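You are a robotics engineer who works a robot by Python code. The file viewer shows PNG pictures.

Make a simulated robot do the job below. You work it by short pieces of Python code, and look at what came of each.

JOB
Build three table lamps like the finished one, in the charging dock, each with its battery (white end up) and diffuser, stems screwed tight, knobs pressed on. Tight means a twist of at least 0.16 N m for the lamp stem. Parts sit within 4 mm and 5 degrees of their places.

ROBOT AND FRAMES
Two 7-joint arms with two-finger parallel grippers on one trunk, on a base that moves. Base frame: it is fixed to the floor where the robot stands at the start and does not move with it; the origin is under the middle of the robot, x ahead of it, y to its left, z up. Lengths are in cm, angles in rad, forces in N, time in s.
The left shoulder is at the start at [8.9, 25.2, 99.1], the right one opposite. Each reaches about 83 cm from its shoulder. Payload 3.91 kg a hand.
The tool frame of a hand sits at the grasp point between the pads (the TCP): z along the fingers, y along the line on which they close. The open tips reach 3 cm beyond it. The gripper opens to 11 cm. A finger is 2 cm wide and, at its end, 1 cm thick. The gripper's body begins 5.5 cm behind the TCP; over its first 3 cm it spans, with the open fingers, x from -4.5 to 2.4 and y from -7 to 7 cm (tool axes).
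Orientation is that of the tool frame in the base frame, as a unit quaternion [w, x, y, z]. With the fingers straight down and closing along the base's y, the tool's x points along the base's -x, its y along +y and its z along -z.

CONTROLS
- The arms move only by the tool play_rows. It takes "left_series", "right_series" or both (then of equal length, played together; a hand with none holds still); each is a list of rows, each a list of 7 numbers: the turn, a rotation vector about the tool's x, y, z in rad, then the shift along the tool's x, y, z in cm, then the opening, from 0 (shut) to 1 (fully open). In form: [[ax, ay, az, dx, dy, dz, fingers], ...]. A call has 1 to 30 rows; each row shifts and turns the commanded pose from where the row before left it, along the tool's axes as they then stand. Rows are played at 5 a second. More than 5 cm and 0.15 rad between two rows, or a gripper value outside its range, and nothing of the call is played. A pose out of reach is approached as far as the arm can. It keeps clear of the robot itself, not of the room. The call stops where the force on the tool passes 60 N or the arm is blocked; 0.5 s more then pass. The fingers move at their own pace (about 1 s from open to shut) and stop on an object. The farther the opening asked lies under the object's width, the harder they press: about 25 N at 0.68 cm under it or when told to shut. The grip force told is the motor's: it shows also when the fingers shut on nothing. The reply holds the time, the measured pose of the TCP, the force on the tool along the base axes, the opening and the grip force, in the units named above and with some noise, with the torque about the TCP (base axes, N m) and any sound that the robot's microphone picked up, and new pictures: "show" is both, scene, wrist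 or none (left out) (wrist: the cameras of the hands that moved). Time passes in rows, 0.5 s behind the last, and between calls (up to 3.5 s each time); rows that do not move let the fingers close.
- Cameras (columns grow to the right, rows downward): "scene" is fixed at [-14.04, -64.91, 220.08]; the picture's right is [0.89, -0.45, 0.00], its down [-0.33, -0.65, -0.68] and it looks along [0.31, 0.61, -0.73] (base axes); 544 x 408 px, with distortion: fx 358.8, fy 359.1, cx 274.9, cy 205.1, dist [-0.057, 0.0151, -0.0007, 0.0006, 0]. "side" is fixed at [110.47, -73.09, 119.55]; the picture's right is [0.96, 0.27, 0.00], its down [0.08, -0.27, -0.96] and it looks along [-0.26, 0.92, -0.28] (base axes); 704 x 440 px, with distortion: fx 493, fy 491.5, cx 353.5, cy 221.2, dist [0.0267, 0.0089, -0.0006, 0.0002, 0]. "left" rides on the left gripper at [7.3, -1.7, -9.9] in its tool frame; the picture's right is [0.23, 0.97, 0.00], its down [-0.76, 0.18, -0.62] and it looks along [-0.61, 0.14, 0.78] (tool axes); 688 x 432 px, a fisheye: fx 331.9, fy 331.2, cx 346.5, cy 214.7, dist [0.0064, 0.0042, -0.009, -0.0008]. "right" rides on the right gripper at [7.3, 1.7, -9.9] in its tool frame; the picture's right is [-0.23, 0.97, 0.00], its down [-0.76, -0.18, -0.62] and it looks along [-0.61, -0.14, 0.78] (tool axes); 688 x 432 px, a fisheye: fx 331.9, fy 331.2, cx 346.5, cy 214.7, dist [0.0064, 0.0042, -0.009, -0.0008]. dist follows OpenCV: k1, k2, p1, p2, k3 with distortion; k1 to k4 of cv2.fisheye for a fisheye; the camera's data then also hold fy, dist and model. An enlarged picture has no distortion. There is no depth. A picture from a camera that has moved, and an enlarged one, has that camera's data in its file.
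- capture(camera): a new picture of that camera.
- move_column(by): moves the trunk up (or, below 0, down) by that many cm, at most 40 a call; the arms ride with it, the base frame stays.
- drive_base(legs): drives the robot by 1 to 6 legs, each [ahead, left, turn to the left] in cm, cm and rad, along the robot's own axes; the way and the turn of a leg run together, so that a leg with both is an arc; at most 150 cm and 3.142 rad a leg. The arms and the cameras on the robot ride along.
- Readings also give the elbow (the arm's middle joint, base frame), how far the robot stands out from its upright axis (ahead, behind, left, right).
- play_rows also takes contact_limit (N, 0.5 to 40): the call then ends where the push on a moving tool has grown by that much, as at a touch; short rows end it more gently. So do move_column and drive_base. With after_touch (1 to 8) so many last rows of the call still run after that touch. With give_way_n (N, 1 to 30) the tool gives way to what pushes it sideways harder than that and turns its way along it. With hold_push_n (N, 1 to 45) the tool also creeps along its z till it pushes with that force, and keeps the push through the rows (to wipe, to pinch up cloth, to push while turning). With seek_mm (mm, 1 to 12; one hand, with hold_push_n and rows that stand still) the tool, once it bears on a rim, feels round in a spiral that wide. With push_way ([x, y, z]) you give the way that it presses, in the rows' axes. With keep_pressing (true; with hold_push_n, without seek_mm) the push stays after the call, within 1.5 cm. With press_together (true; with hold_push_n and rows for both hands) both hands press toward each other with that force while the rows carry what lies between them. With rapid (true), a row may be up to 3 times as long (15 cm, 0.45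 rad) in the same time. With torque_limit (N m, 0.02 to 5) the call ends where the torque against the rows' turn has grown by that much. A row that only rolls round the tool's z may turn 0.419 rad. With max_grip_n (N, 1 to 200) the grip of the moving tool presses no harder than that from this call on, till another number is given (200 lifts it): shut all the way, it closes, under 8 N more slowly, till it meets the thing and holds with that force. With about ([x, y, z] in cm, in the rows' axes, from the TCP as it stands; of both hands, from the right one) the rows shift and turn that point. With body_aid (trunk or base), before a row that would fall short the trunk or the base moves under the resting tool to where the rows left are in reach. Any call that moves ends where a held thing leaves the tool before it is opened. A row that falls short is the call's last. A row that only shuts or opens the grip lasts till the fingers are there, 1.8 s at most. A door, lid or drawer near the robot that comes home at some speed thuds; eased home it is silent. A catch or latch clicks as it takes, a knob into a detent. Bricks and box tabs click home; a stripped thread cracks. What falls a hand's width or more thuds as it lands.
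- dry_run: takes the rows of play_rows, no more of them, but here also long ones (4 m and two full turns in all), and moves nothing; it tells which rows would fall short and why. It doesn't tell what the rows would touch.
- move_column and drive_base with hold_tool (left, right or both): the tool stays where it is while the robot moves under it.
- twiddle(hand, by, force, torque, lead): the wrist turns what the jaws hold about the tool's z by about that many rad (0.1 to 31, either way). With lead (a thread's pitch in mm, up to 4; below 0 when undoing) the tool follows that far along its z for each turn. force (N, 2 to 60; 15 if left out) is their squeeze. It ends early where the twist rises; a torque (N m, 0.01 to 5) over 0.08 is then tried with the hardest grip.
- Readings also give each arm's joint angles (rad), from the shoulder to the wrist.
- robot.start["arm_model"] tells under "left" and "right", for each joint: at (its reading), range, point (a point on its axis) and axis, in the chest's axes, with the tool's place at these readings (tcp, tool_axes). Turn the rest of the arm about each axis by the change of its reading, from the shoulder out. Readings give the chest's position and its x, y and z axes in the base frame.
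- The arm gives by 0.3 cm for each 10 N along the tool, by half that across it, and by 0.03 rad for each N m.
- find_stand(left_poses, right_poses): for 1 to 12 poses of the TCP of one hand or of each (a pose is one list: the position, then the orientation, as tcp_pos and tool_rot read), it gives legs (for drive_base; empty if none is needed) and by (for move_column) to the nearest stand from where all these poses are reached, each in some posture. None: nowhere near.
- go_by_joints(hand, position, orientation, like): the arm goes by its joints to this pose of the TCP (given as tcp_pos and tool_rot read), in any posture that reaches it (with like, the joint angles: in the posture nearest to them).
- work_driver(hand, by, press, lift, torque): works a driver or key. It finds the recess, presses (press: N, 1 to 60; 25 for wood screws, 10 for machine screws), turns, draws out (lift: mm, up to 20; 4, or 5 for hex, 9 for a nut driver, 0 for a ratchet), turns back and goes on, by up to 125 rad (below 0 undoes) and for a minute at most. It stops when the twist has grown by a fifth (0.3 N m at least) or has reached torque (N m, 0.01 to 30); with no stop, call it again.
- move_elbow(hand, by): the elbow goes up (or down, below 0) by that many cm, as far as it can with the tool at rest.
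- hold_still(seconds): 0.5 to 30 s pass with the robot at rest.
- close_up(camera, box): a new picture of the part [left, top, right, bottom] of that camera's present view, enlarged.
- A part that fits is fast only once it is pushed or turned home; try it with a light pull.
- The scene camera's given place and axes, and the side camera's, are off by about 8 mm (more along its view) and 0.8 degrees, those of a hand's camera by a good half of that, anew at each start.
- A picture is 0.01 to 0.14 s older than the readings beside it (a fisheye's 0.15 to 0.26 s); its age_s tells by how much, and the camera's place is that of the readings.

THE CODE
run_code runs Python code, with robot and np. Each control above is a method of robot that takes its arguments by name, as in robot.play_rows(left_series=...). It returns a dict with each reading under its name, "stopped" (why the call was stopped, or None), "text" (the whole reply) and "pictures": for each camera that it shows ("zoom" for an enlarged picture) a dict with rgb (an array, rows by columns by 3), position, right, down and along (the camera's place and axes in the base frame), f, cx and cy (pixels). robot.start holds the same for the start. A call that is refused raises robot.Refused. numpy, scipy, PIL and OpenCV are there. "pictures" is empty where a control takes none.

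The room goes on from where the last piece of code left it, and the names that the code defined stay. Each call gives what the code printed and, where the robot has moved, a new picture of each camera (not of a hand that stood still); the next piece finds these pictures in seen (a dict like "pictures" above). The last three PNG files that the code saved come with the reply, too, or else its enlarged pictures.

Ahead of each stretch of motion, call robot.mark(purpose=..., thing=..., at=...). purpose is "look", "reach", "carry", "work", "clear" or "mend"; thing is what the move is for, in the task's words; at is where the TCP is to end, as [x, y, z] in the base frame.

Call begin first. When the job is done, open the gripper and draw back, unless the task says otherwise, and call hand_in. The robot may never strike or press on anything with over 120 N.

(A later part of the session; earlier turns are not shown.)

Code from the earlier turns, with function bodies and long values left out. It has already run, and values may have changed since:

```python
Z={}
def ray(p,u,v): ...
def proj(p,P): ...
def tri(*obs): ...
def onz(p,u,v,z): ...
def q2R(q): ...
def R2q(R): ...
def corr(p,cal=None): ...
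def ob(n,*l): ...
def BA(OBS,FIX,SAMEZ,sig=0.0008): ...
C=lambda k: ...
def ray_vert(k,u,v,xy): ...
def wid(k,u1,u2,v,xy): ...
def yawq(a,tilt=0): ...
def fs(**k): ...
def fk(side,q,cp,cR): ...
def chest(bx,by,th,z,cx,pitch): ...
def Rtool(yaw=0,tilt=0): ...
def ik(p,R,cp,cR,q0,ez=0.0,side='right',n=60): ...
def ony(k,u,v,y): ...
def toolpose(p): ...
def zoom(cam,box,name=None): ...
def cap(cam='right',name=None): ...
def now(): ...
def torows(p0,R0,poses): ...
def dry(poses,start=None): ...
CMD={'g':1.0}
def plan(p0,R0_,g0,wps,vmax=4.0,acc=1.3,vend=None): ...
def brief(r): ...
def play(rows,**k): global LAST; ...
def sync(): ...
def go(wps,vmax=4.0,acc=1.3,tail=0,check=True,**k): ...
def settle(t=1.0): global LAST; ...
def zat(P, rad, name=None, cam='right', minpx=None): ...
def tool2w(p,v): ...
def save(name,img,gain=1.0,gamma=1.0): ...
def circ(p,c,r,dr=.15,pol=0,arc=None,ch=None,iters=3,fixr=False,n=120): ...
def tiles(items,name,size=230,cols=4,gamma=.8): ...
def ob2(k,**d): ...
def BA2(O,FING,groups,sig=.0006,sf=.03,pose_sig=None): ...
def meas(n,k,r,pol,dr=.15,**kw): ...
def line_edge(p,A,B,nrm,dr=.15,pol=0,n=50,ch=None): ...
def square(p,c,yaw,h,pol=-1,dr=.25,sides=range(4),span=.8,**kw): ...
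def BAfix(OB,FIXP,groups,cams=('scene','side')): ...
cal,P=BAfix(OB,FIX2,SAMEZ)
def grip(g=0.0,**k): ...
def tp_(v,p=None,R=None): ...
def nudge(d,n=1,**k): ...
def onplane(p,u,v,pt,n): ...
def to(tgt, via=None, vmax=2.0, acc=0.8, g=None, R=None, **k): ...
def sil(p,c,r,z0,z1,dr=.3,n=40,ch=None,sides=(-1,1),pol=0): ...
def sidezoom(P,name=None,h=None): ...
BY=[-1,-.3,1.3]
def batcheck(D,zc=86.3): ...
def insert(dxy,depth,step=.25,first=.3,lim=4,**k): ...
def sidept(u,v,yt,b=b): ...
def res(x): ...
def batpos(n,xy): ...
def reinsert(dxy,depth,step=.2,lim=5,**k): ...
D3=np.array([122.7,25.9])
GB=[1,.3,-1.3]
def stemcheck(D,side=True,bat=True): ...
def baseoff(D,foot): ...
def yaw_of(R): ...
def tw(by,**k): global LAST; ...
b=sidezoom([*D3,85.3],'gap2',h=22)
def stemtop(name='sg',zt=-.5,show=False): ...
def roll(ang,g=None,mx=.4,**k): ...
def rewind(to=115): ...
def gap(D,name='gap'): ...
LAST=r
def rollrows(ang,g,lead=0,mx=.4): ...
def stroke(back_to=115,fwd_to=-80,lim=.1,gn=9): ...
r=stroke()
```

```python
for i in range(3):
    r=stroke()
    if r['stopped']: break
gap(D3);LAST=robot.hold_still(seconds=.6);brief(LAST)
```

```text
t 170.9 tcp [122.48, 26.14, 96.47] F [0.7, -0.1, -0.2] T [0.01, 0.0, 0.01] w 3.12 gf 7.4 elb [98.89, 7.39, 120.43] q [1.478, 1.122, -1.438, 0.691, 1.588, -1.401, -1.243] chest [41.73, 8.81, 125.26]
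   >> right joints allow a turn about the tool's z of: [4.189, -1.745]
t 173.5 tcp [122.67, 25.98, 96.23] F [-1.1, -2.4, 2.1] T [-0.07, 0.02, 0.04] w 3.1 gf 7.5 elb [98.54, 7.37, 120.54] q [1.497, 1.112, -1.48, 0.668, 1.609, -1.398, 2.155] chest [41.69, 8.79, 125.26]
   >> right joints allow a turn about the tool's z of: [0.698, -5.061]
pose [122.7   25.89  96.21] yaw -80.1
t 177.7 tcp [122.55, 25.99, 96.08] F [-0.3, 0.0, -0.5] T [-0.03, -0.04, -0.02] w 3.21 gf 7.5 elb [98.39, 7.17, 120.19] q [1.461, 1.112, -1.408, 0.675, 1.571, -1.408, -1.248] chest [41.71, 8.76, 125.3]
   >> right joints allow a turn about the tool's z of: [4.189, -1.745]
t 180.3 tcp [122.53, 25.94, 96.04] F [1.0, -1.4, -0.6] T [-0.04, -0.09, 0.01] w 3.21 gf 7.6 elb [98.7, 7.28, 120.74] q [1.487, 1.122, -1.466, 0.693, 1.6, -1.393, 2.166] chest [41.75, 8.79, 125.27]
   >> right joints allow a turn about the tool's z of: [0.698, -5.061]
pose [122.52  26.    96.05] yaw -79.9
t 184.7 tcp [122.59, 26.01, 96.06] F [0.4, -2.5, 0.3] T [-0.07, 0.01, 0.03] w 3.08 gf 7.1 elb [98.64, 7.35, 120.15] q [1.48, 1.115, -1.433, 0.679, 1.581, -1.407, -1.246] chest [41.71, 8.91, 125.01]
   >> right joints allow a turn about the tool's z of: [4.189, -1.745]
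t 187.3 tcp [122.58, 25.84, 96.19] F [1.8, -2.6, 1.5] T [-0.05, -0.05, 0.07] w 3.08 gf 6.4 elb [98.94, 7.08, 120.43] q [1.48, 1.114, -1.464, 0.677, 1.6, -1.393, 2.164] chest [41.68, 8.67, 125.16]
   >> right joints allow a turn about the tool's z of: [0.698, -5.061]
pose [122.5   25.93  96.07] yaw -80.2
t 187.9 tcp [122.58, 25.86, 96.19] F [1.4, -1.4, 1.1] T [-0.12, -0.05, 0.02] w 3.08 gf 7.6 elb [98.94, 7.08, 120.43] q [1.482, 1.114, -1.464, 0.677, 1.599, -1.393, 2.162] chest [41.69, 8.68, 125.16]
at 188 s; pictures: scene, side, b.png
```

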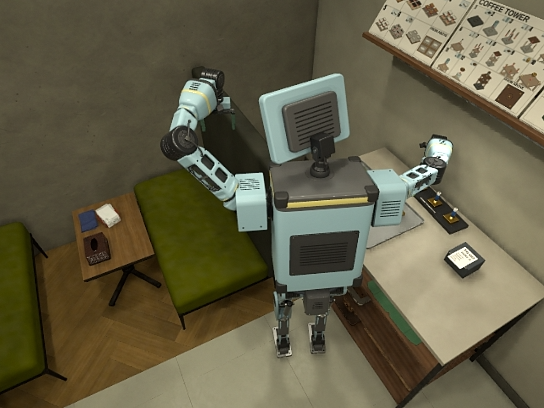

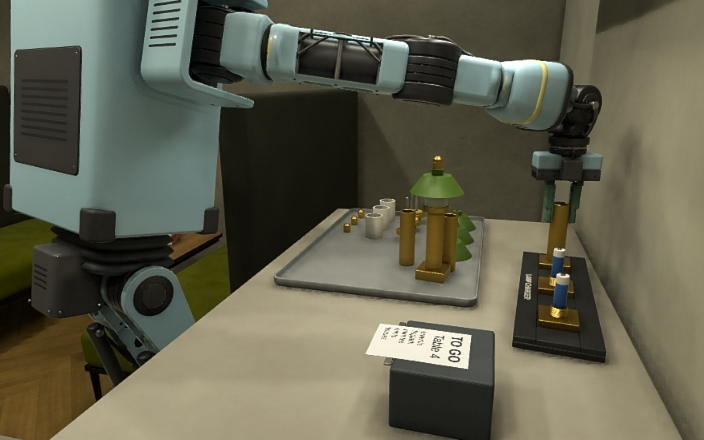

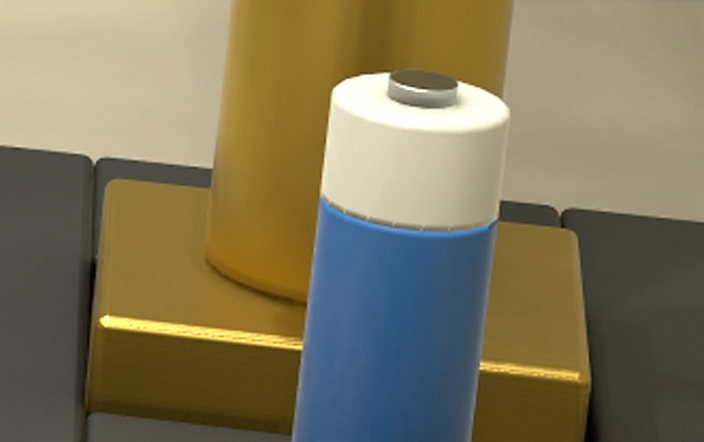

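```python
y=yaw_of(now()[1]);play([[0,0,0,0,0,0,.41]]+rollrows(-np.radians(40-y),.41),max_grip_n=200)
r=tw(2.0,lead=1.5,torque=.25);print(r['text']);gap(D3)
```

```text
t 190.3 tcp [122.65, 26.02, 96.1] F [-0.3, 0.3, 0.4] T [-0.04, 0.0, -0.01] w 4.5 gf 0.1 elb [98.71, 7.02, 120.43] q [1.454, 1.112, -1.396, 0.675, 1.564, -1.407, 0.063] chest [41.71, 8.81, 125.16]
   >> right joints allow a turn about the tool's z of: [2.793, -2.967]
t 201.2 tcp [122.73, 25.97, 96.15] F [0.4, 0.4, 0.2] T [-0.02, 0.01, -0.02] w 4.77 gf 0.0 elb [98.63, 7.05, 120.02] q [1.435, 1.114, -1.354, 0.677, 1.539, -1.415, 0.454] chest [41.71, 8.81, 125.16]
   >> fingers rolled: 0.209 | strokes: 2 | stopped: the twist at the wrist rose to the torque asked for
pose [122.58  25.93  96.12] yaw 17.6
t: 201.2
left_tcp_pos: [21.32, 54.74, 138.33]
left_tool_rot: [0.0, -0.568, 0.823, -0.002]
left_wrist_force: [-0.2, 0.0, -0.1]
left_mean force: [0.03, 0.12, -0.24]
left_ft_torque: [-0.02, -0.01, 0.03]
left_gripper_width: 10.98
left_finger_force: 0.0
left_joint angles: [0.049, 2.4, 0.539, 1.641, 2.431, -1.749, 0.449]
left_elbow: [1.18, 32.68, 149.92]
right_tcp_pos: [122.73, 25.97, 96.15]
right_tool_rot: [0.0, -0.152, 0.988, 0.0]
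right_wrist_force: [0.4, 0.4, 0.2]
right_mean force: [-0.03, 0.37, -0.22]
right_ft_torque: [-0.02, 0.01, -0.02]
right_gripper_width: 4.77
right_finger_force: 0.0
right_joint angles: [1.435, 1.114, -1.354, 0.677, 1.539, -1.415, 0.454]
right_elbow: [98.63, 7.05, 120.02]
trunk travel left (down, up): [-50.0, 1.4]
robot x, y, heading: [41.78, 9.6, 1.208]
stands out: [50.1, 28.0, 54.5, 75.0]
chest position: [41.71, 8.81, 125.16]
chest axes: [[0.3487, 0.9192, -0.1828], [-0.935, 0.3547, 0.0], [0.0649, 0.1709, 0.9831]]
stops so far: 1
fingers rolled: 0.209
strokes: 2
stopped: the twist at the wrist rose to the torque asked for
at 201 s; pictures: scene, right, side, b.png
```

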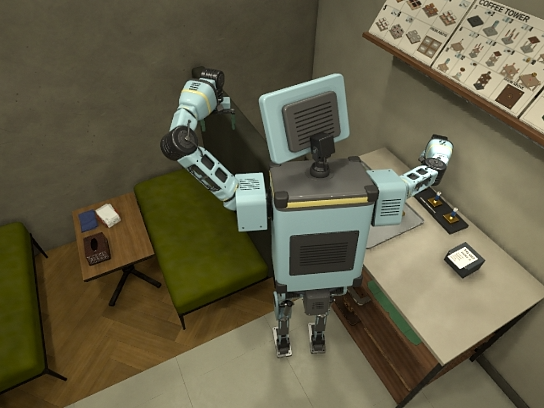

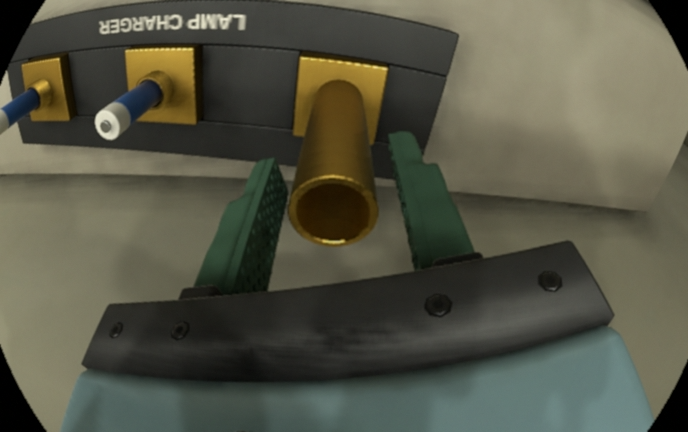

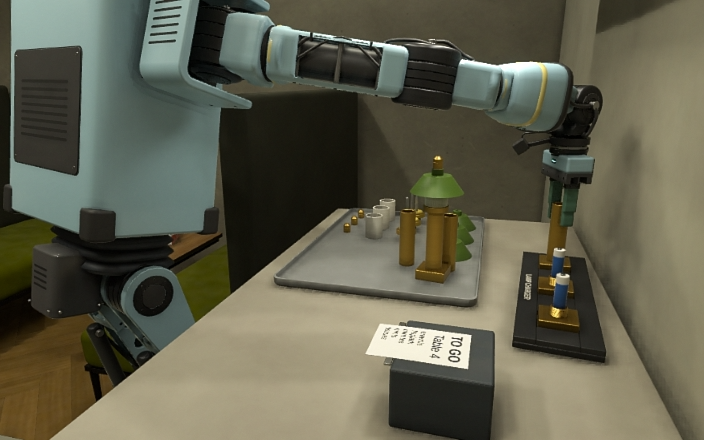

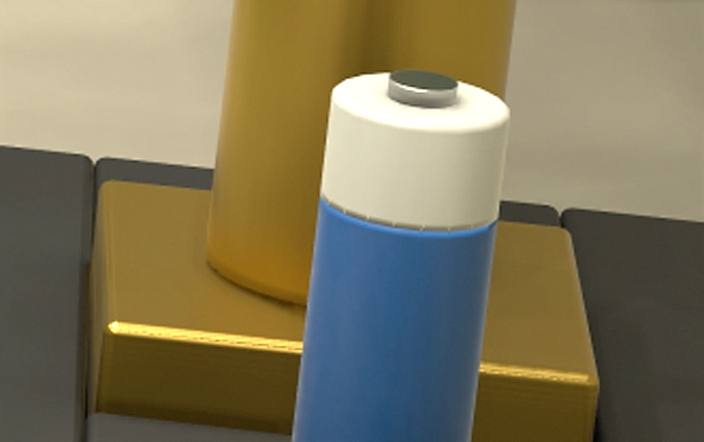

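```python
X,e=tri((C('s9'),356,99),(C('r4'),303,545));print('stem3',X,e,'stem1',P['stem1'],'lamp',P['lampknob'])
def boxpts(x,y,z,st=.7):
    g=np.stack(np.meshgrid(*[np.linspace(a,b,max(2,int((b-a)/st)+2)) for a,b in(x,y,z)],indexing='ij'),-1).reshape(-1,3)
    lo_,hi_=g.min(0),g.max(0);return g[((g==lo_)|(g==hi_)).any(1)]
def cylpts(r,z0,z1):
    t,z=np.meshgrid(np.linspace(0,6.28,30),np.linspace(z0,z1,max(2,int((z1-z0)/.8))));return np.stack([r*np.cos(t),r*np.sin(t),z],-1).reshape(-1,3)
BODY=np.vstack([boxpts((-2.6,2.6),(-7,7),(-11,-5.5)),boxpts((-4.9,-2.4),(-2.5,2.5),(-10.5,-6)),cylpts(4.1,-15,-10.5),cylpts(5.5,-24,-15),boxpts((7.5,11.2),(.3,3.8),(-13.5,-9.9)),boxpts((4,8),(.5,2.5),(-13,-11.5))])
def handpts(g):
    w=g*5.5
    return np.vstack([BODY]+[boxpts((-1.05,1.05),tuple(sorted((s*w,s*(w+t)))),z) for s in(-1,1) for t,z in[(1,(.2,3.3)),(1.45,(-5.5,.2))]])
LP=lambda z0:[(z0,4),(z0+2,4),(z0+2.01,1.6),(z0+13.5,1.6),(z0+13.51,2.4),(z0+17,2.4),(z0+17.01,5),(z0+20.3,2.6),(z0+20.31,1.1),(z0+23.9,.9)]
HP=lambda z0:[(z0,2.4),(z0+2.8,2.4),(z0+2.81,.35),(z0+10.6,.35)]
OBST={'lamp':([99.95,17.15],LP(82.2)),'st1':([93.65,22.95],[(82,1.6),(93.8,1.6)]),'st3':(X[:2],[(82,1.6),(93.8,1.6)]),
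 'L3':([122.65,25.9],[(82,4),(85,4),(85.01,1.6),(96.7,1.6)]),'L2':([121.72,13.35],[(82,4),(85,4),(85.01,1.2),(91.5,.9)]),'L1':([120.9,.85],[(82,4),(85,4),(85.01,1.2),(91.5,.9)])}
for i,c in enumerate([[90.57,39.5],[90.5,47.5],[90.42,55.5]]): OBST[f'hd{i+1}']=(c,HP(82.2))
for i,c in enumerate([[101.61,31.69],[101.52,42.68],[101.42,53.67]]): OBST[f'sh{i+1}']=(c,[(82.2,5),(85.5,2.6),(85.51,1.1),(86.7,1.1)])
for i in(1,2,3): OBST[f'df{i}']=(P[f'dif{i}'][:2],[(82.2,2.17),(87.8,2.17)]);OBST[f'kn{i}']=(P[f'knob{i}'][:2],[(82.2,.9),(84.6,.9)])
def clear(poses,skip=(),held=None,show=3):
    best={}
    for p,R,g in poses:
        H=handpts(g if held is None else held[0]);H=H if held is None else np.vstack([H,held[1]]);W=p+H@R.T
        best['wall']=min(best.get('wall',(99,0)),(round(132-W[:,0].max(),1),tuple(np.round(p))))
        for n,(c,pr) in OBST.items():
            if n in skip: continue
            pr=np.array(pr);rr=np.hypot(W[:,0]-c[0],W[:,1]-c[1])
            if rr.min()>10 or W[:,2].min()>pr[-1,0]+5: continue
            zz=np.unique(np.r_[pr[:,0],np.arange(pr[0,0],pr[-1,0],.4)]);rz=np.interp(zz,pr[:,0],pr[:,1]);m=(rr<11)&(W[:,2]<pr[-1,0]+6)
            if m.any():
                d=np.hypot(np.clip(rr[m,None]-rz,0,None),W[m,2,None]-zz).min();best[n]=min(best.get(n,(99,0)),(round(float(d),1),tuple(np.round(p))))
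    out=sorted(best.items(),key=lambda k:k[1][0])[:show];print('clear',[(n,float(d),[int(x) for x in q]) for n,(d,q) in out]);return out[0][1][0]
S1=[93.65,22.95]
for yw in(100,106,112,118):
    print(yw,end=' ');clear([(np.array([*S1,z]),Rtool(np.radians(yw)),.42) for z in(94.8,96,98,100,102,104)],skip=['st1'])
```

```text
stem3 [102.3   21.92  93.37] [0.14420194416275572, 0.14420194416274704] stem1 [93.7  22.89 93.5 ] lamp [ 99.97  17.11 105.74]
100 clear [('lamp', 0.1, [94, 23, 95]), ('st3', 3.3, [94, 23, 95]), ('sh1', 8.5, [94, 23, 95])]
106 clear [('lamp', 0.4, [94, 23, 95]), ('st3', 3.4, [94, 23, 95]), ('sh1', 8.4, [94, 23, 95])]
112 clear [('lamp', 0.8, [94, 23, 95]), ('st3', 3.5, [94, 23, 95]), ('sh1', 8.3, [94, 23, 95])]
118 clear [('lamp', 1.0, [94, 23, 95]), ('st3', 3.7, [94, 23, 95]), ('sh1', 8.3, [94, 23, 95])]
at 201 s; pictures: none, as the robot has not moved
```

```python
for yw in(122,127,132,137):
    print(yw,end=' ');clear([(np.array([*S1,z]),Rtool(np.radians(yw)),.42) for z in(95,96,98,100,102,104)],skip=['st1'])
sync();CMD['g']=.43;RS=Rtool(np.radians(126));c=CMD['p']
CMD['R']=Rtool(np.radians(yaw_of(CMD['R'])))
W=[([c[0],c[1],101],),([112,31,108],Rtool(np.radians(55))),([97,29.5,109],Rtool(np.radians(112))),([93.4,23.3,105],RS,.42),([*S1,101.5],),([*S1,98.3],)]
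ps=plan(CMD['p'],CMD['R'],CMD['g'],W);print(len(ps));clear(ps,skip=['L3'],show=4)
print(robot.dry_run(right_series=torows(CMD['p'],CMD['R'],ps)[:30])['text'])
```

```text
122 clear [('lamp', 1.3, [94, 23, 95]), ('st3', 3.9, [94, 23, 95]), ('sh1', 8.5, [94, 23, 95])]
127 clear [('lamp', 0.9, [94, 23, 95]), ('st3', 4.1, [94, 23, 95]), ('sh1', 8.5, [94, 23, 95])]
132 clear [('lamp', 0.2, [94, 23, 95]), ('st3', 4.4, [94, 23, 95]), ('sh1', 8.5, [94, 23, 95])]
137 clear [('lamp', 0.0, [94, 23, 95]), ('st3', 4.6, [94, 23, 95]), ('sh1', 8.6, [94, 23, 95])]
21
clear [('st1', 1.4, [94, 23, 98]), ('lamp', 2.4, [94, 23, 98]), ('wall', 3.9, [123, 26, 97]), ('st3', 4.3, [94, 23, 98])]
every row is in reach
at 201 s; pictures: scene, side
```

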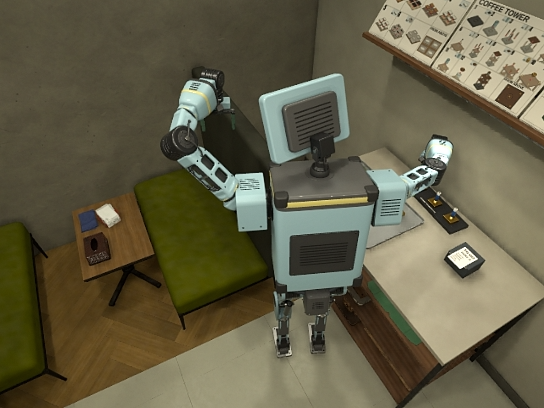

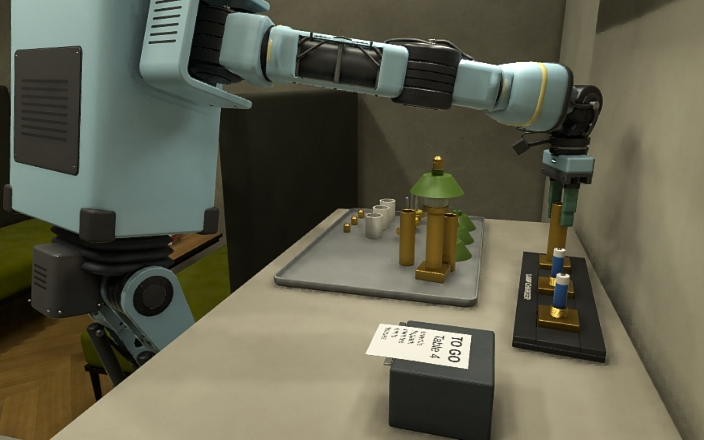

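```python
RS=Rtool(np.radians(121));W[3]=([93.4,23.3,105],RS,.42)
robot.mark(purpose='reach',thing='lamp stem',at=[*S1,95.0])
go(W);p,R=settle(.6)
a=zat([*S1,91],5,'st1');save('a.png',a['rgb'],1.3,.8);save('b.png',sidezoom([97,20,101],'st1s',h=70)['rgb'],1.3,.8)
```

```text
t 205.7 tcp [93.82, 22.81, 98.1] F [0.7, -0.3, 0.0] T [0.03, 0.0, -0.02] w 4.68 gf 0.1 elb [98.21, -6.84, 123.87] q [1.326, 1.557, -1.401, 2.15, 1.421, -1.361, -0.298] chest [41.61, 8.85, 125.28]
   >> right joints allow a turn about the tool's z of: [3.142, -2.618]
at [93.75 22.85 98.21] err [ 0.1  -0.1  -0.09] rot err [ 0.09 -0.16  0.26] F [-0.3, 0.1, 0.5] w 4.68
at 206 s; pictures: scene, right, side, a.png, b.png
```

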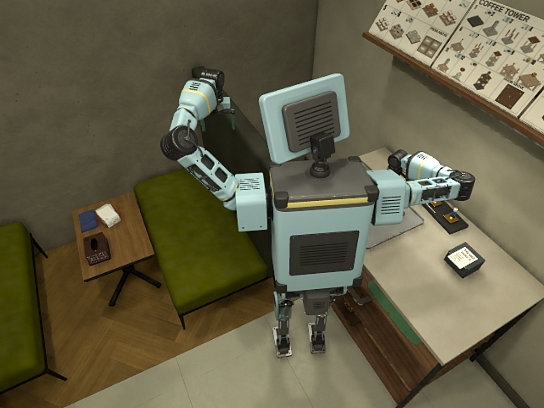

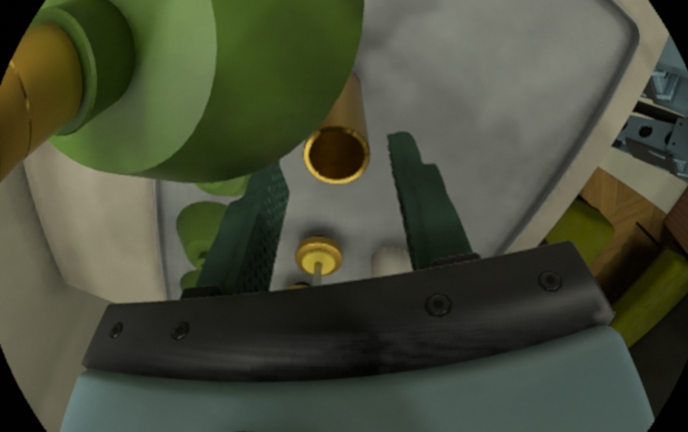

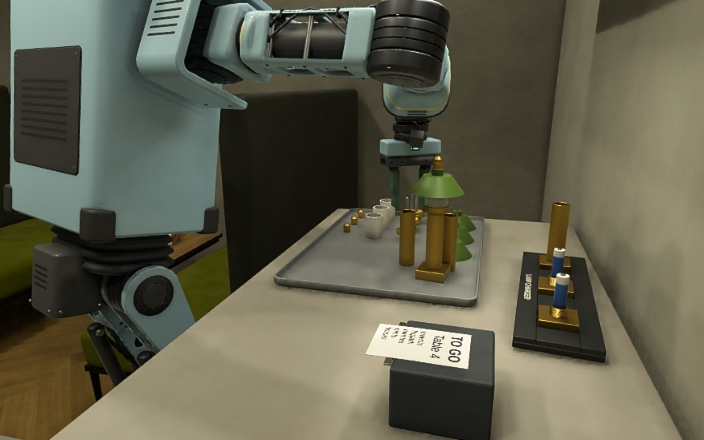

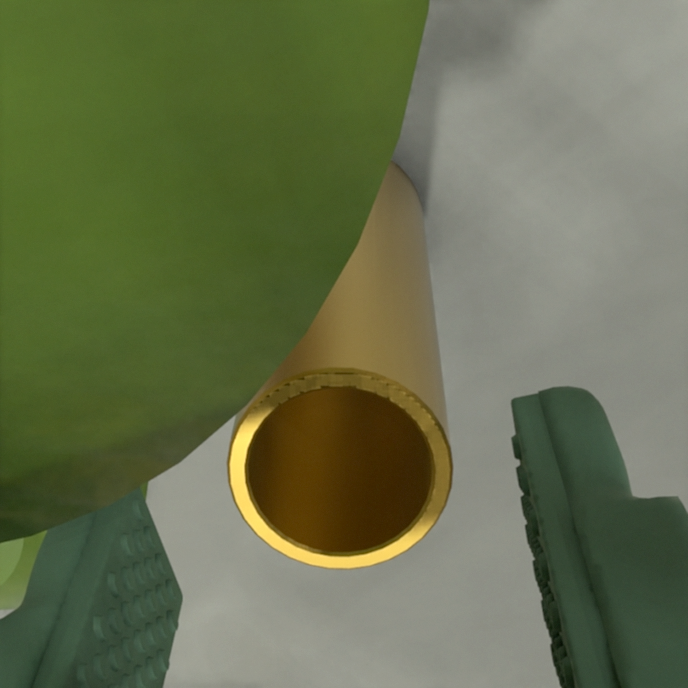

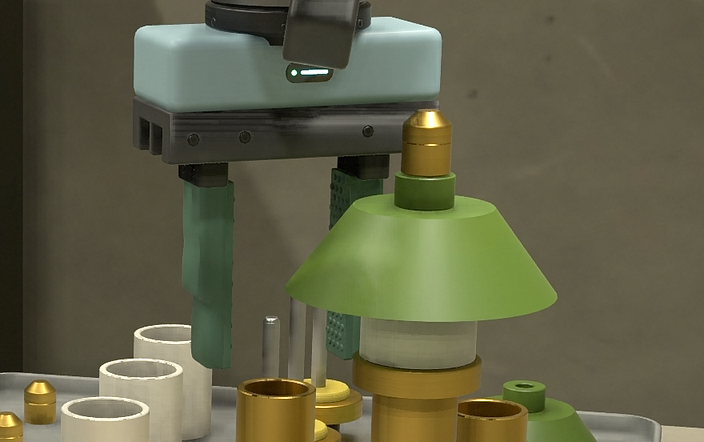

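```python
p,R=now();a=Z['st1']
f=circ(a,[*S1,93.75],1.55,dr=.25,pol=-1,arc=(121-110,121+110),ch=GB);print(f['c'],f['r'],f['frac'],R.T@(f['c']-p));tiles([(a,f,'o')],'t.png')
q=f['c'];assert f['frac']>.7 and abs(f['r']-1.555)<.03
to([q[0],q[1],95.0],vmax=1,acc=.5,contact_limit=4)
p,R=now();a=zat([*q[:2],93.75],3,'st1');f=circ(a,q,1.55,dr=.25,pol=-1,arc=(121-110,121+110),ch=GB);print(p,f['c'],f['r'],f['frac'],R.T@(f['c']-p))
save('b.png',sidezoom([97,20,101],'st1s',h=70)['rgb'],1.3,.8)
```

```text
[93.65 23.19 93.75] 1.576750602960271 0.9666666666666667 [-0.35 -0.07  4.46]
t 208.2 tcp [93.6, 23.32, 95.04] F [0.4, -0.8, -0.1] T [0.0, -0.01, -0.01] w 4.68 gf 0.0 elb [98.35, -6.15, 123.01] q [1.271, 1.517, -1.435, 2.117, 1.361, -1.29, -0.279] chest [41.6, 8.85, 125.28]
   >> right joints allow a turn about the tool's z of: [3.142, -2.618]
[93.6  23.15 94.91] [93.69 23.   93.75] 1.5436478270199845 0.9916666666666667 [0.18 0.   1.16]
at 208 s; pictures: scene, right, side, t.png, b.png
```

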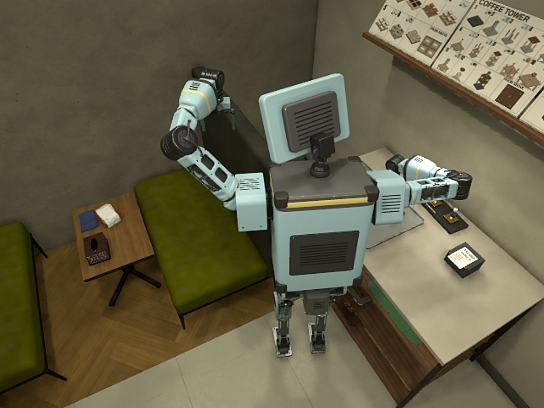

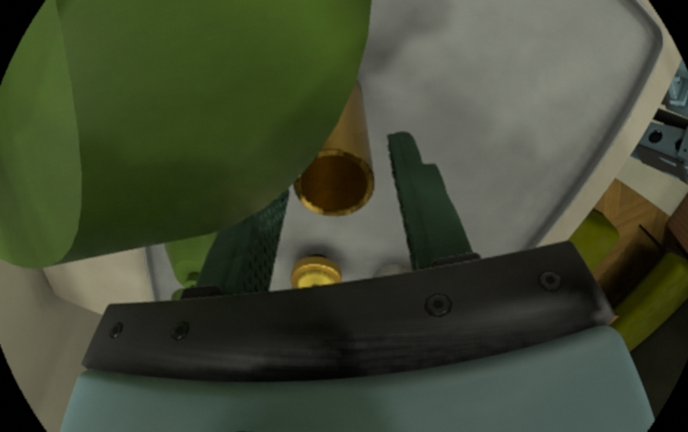

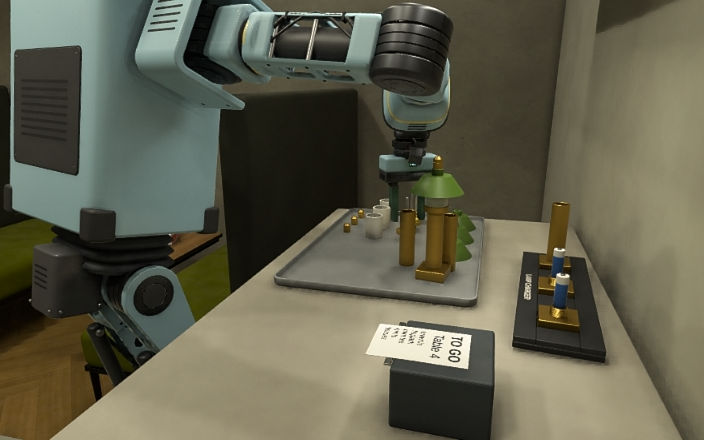

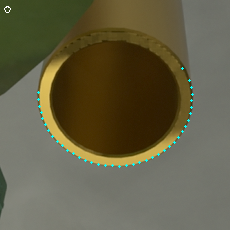

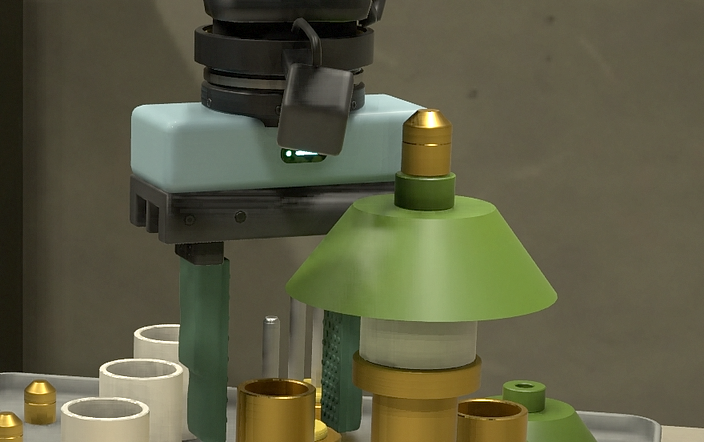

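```python
D2=np.array([121.7,13.35]);c=CMD['p']+CMD['R']@[.07,0,0]
W=[([c[0],c[1],97.5],),([92.8,26,103],),([97,30.5,109],),([110,27,112],),([119.5,16.5,111],),([*D2,107.5],),([*D2,105.0],)]
ps=plan(c,CMD['R'],0,W);d=clear(ps[3:],skip=['st1','L2'],held=(.29,cylpts(1.6,1.3,12.8)),show=4);assert d>1.2
play([[0,0,0,.07,0,0,CMD['g']],[0,0,0,0,0,0,0]],max_grip_n=200);CMD['g']=0;CMD['p']=c
assert 2.9<LAST['right_gripper_width']<3.3
robot.mark(purpose='carry',thing='lamp stem',at=[*D2,98.2])
go(W);p,R=settle(.7);del OBST['st1']
def stemcheck(D,L,bat=True):
    p,R=now();c=p+R@[0,0,L];zb=c[2];y=yaw_of(R);a=zat([*D,(zb+86.3)/2],4,'i1');b=sidezoom([*D,zb+1],'i1s',h=58)
    fn=circ(a,[*D,86.3],1.04,dr=.25,pol=1,arc=(y+115,y+245),fixr=True)
    fb=circ(a,c,1.56,dr=.25,pol=0,arc=(y+115,y+245),fixr=True)
    s2=sil(b,D,1.56,zb+.3,zb+4,dr=.4,ch=GB,pol=-1)
    print('hand: cup',fn['c'],fn['frac'],'stem',fb['c'],fb['frac'],'d',(fn['c']-fb['c'])[:2],'in tool',R.T@(fb['c']-p));print('side: stem',s2['off'],round(s2['r'],3),s2['frac'])
    it=[(a,fn,'cup'),(a,fb,'stem'),(b,s2,'stem')]
    if bat: s3=sil(b,D,.9,88.5,89.7,dr=.4,ch=BY,pol=-1);print('side: bat',s3['off'],s3['r']);it.append((b,s3,'bat'))
    tiles(it,'t.png');save('a.png',a['rgb'],1.3,.8);save('b.png',b['rgb'],1.3,.8)
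stemcheck(D2,12.8)
```

```text
clear [('wall', 3.0, [122, 13, 105]), ('lamp', 5.4, [93, 27, 104]), ('L3', 5.4, [117, 20, 112]), ('st3', 6.3, [101, 30, 111])]
t 208.8 tcp [93.72, 23.07, 94.93] F [0.0, 0.0, -0.1] T [0.0, 0.0, -0.02] w 3.12 gf 25.3 elb [98.35, -6.15, 123.01] q [1.269, 1.518, -1.436, 2.114, 1.36, -1.286, -0.283] chest [41.61, 8.85, 125.28]
   >> right joints allow a turn about the tool's z of: [3.142, -2.618]
t 212.5 tcp [121.69, 13.19, 105.06] F [-0.3, -0.6, -0.8] T [0.0, -0.03, 0.02] w 3.14 gf 25.8 elb [98.27, -7.13, 124.67] q [1.48, 1.567, -1.309, 1.168, 1.576, -1.55, -1.307] chest [41.73, 9.04, 125.0]
   >> right joints allow a turn about the tool's z of: [4.189, -1.571]
at [121.72  13.14 105.01] err [ 0.02 -0.21  0.01] rot err [ 0.13 -0.16  0.32] F [-1.1, -0.7, -0.9] w 3.14
hand: cup [121.73  13.42  86.3 ] 0.9666666666666667 stem [121.73  13.15  92.21] 0.625 d [-0.    0.27] in tool [ 0.01  0.03 12.8 ]
side: stem [-0.22 -0.19] 1.786 0.9875
side: bat [-0.05 -0.06] 0.894098513075684
at 213 s; pictures: scene, right, side, t.png, a.png, b.png
```

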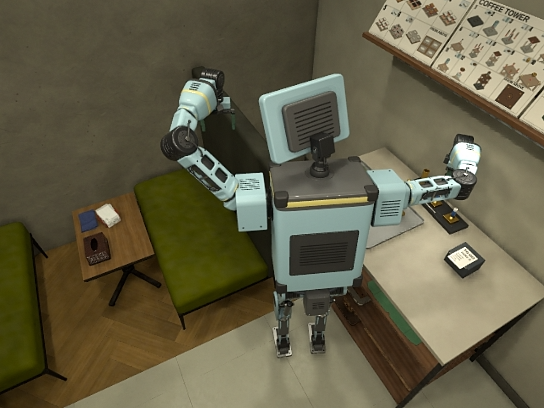

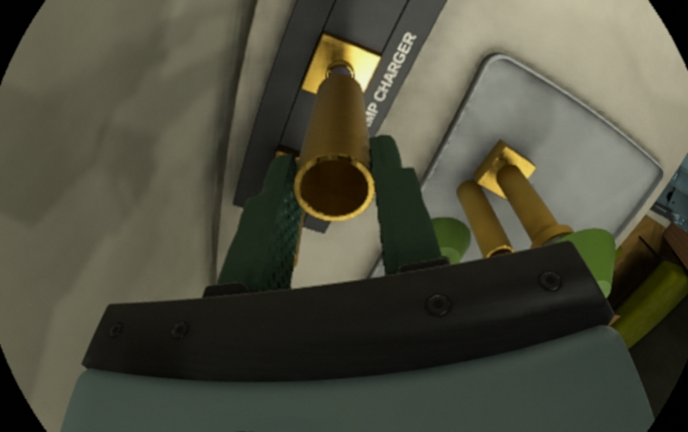

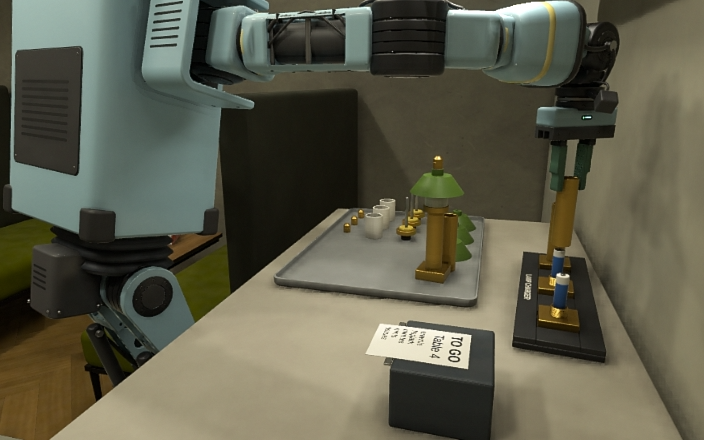

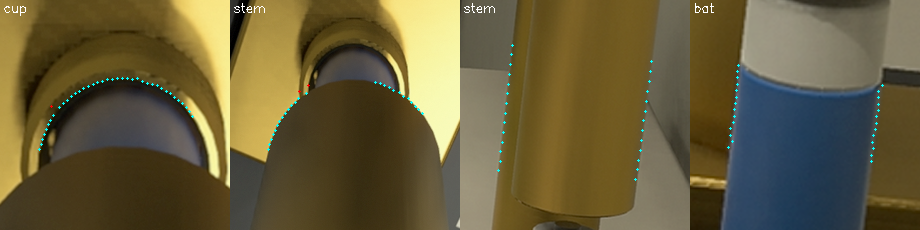

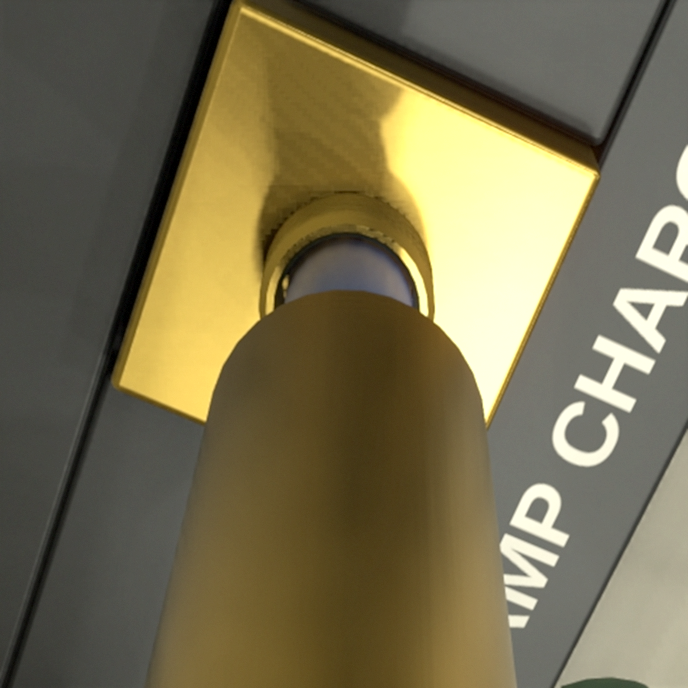

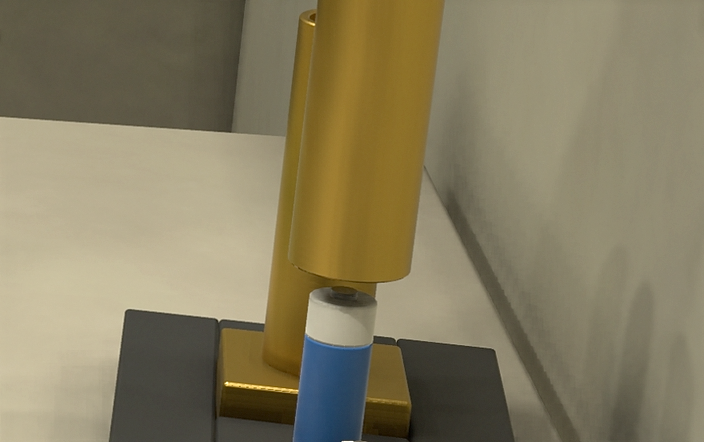

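```python
c=CMD['p'];go([(c+[-.02,.25,-.35],),(c+[-.02,.25,-5.4],)],vmax=1.0,acc=.35,contact_limit=4)
settle(.5)
def baseoff(D,foot,sides=range(4)):
    p,R=now();a=zat([*D,85],4.5,'i1');g=square(a,[*D,84.85],np.radians(-4.2),2.76,sides=sides,span=.85,dr=.3,ch=GB)
    c=p+R@np.array(foot);print('base',g['c'],round(np.degrees(g['yaw']),1),round(g['h'],3),g['frac'],'foot',c,'d',(g['c']-c)[:2]);tiles([(a,g,'b')],'t.png',size=400);return (g['c']-c)[:2]
d=baseoff(D2,[.01,.03,12.8]);save('b.png',sidezoom([*D2,88],'i1s')['rgb'],1.3,.8)
```

```text
t 216.2 tcp [121.79, 13.44, 99.56] F [-0.1, 0.4, -0.9] T [0.03, 0.03, 0.01] w 3.14 gf 25.7 elb [98.63, -6.13, 124.0] q [1.375, 1.536, -1.37, 1.131, 1.637, -1.395, -1.318] chest [41.71, 9.02, 125.0]
   >> right joints allow a turn about the tool's z of: [4.189, -1.571]
at [121.85  13.48  99.51] err [ 0.17 -0.12 -0.09] rot err [-0.07 -0.22  0.28] F [-0.3, 1.0, -2.1] w 3.14
base [121.67  13.35  84.85] -3.9 2.728 0.6701030927835051 foot [121.88  13.44  86.71] d [-0.21 -0.09]
at 217 s; pictures: scene, right, side, t.png, b.png
```

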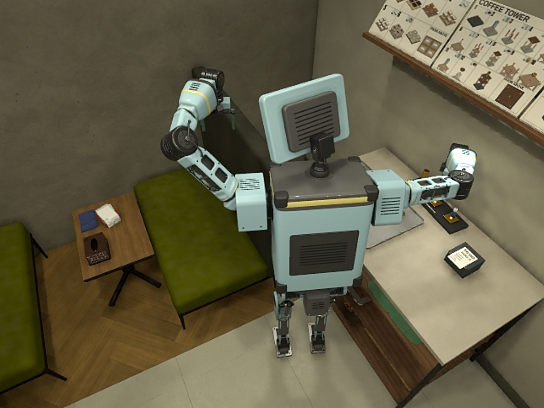

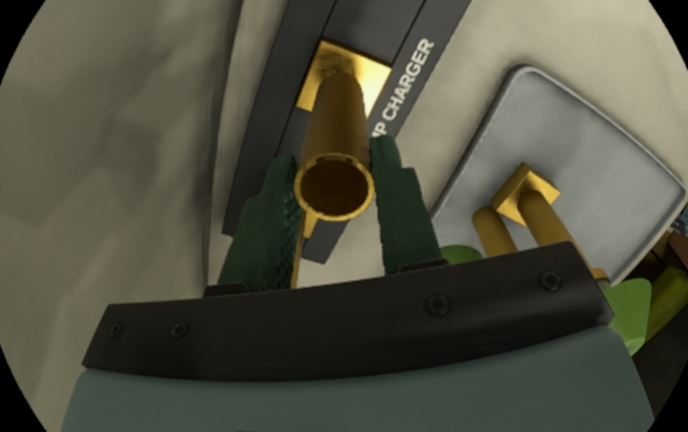

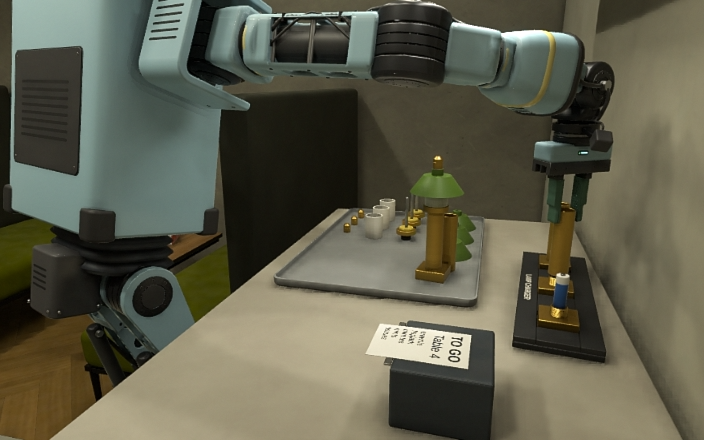

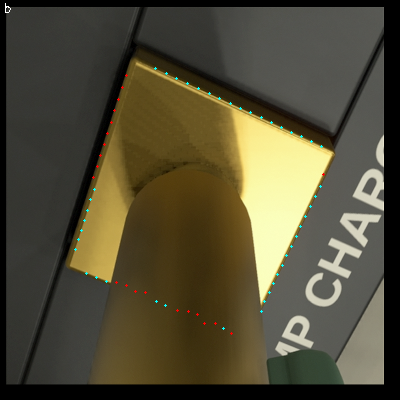

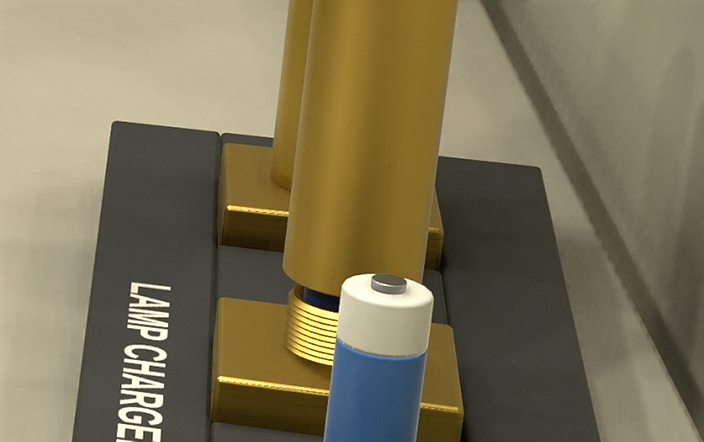

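```python
reinsert([-.15,-.05],1.9,lim=5);p,R=now();print('foot z',p[2]-12.8)
save('b.png',sidezoom([*D2,88],'i1s')['rgb'],1.3,.8)
```

```text
t 219.7 tcp [121.58, 13.53, 98.29] F [0.6, 0.2, 0.3] T [0.06, 0.06, 0.0] w 3.14 gf 24.7 elb [98.23, -5.91, 123.51] q [1.344, 1.529, -1.384, 1.129, 1.656, -1.353, -1.319] chest [41.7, 9.02, 125.0]
   >> right joints allow a turn about the tool's z of: [4.189, -1.571] | stopped in row 12 (right hand): the force on the tool changed by as much as was asked; the commanded pose now lies on the row's line, as far along as the tool got
[121.63  13.53  98.21]
foot z 85.40738509419926
at 220 s; pictures: scene, right, side, b.png
```

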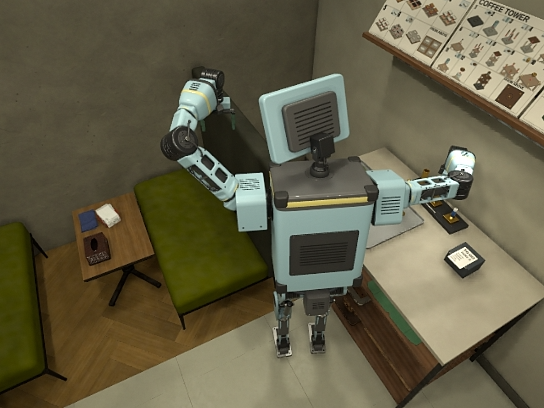

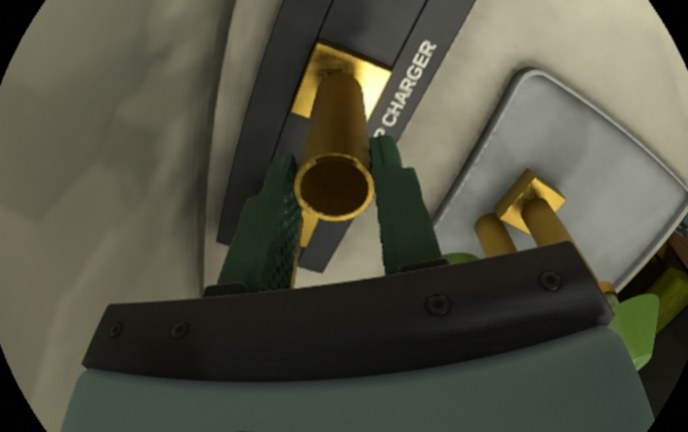

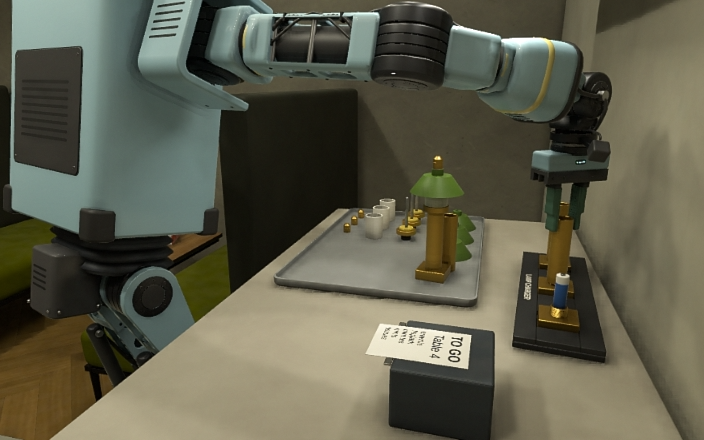

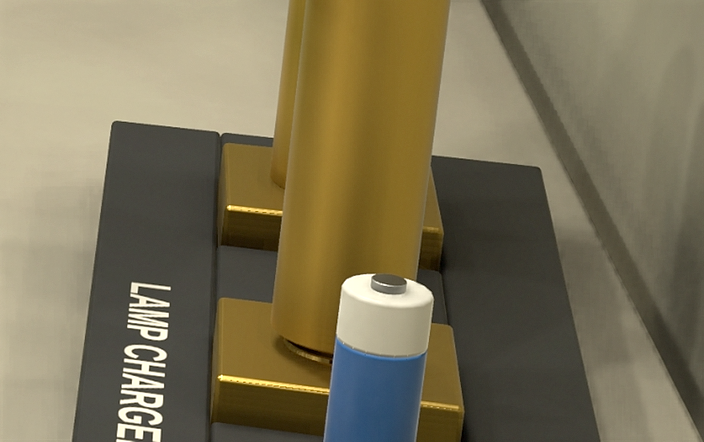

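```python
def stroke(back_to=122,fwd_to=-100,lim=.1,gn=10,sink=0.):
    y=yaw_of(now()[1])
    if y<back_to-20:
        rows=rollrows(-np.radians(back_to-y),.41)
        first=[[0,0,0,0,0,0,.41]]*(LAST['right_gripper_width']<4)
        for rw in rows: rw[5]=sink/len(rows)
        try: play(first+rows+[[0,0,0,0,0,0,0]],max_grip_n=gn)
        except robot.Refused as e:
            print('refused',e)
            for rw in rows: rw[5]=0
            rows[0][5]=sink/2;rows[-1][5]=sink/2;play(first+rows+[[0,0,0,0,0,0,0]],max_grip_n=gn)
        y=back_to
    r=play(rollrows(np.radians(y-fwd_to),0,lead=.15),torque_limit=lim,max_grip_n=gn);p,R=now();print('pose',p,'yaw',round(yaw_of(R),1));return r
robot.mark(purpose='work',thing='lamp stem',at=[*D2,96.3])
gap(D2,'gapA');A0=Z['gapA']['rgb']
r=stroke()
if not r['stopped']: r=stroke(sink=1.5)
gap(D2);save('a.png',A0,1.5,.8)
```

```text
t 222.4 tcp [121.62, 13.66, 98.19] F [0.9, -0.8, -1.9] T [-0.01, -0.08, 0.02] w 3.16 gf 10.6 elb [98.38, -6.02, 123.31] q [1.19, 1.525, -1.216, 1.134, 1.63, -1.365, 2.559] chest [41.75, 9.03, 125.0]
   >> right joints allow a turn about the tool's z of: [0.349, -5.411]
pose [121.61  13.54  98.09] yaw -100.2
t 226.7 tcp [121.72, 13.57, 96.7] F [-0.1, 0.1, 0.6] T [-0.02, 0.03, -0.01] w 3.09 gf 9.7 elb [98.15, -5.71, 122.28] q [1.025, 1.508, -1.075, 1.11, 1.641, -1.337, -1.344] chest [41.71, 9.03, 125.0]
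   >> right joints allow a turn about the tool's z of: [4.189, -1.571]
t 229.9 tcp [121.64, 13.42, 96.63] F [0.2, 0.4, 0.1] T [-0.03, -0.01, 0.0] w 3.09 gf 9.7 elb [98.18, -5.6, 122.06] q [0.92, 1.501, -0.955, 1.108, 1.621, -1.347, 2.538] chest [41.74, 9.03, 125.0]
   >> right joints allow a turn about the tool's z of: [0.349, -5.411]
pose [121.71  13.62  96.57] yaw -99.9
at 230 s; pictures: scene, right, side, b.png, a.png
```

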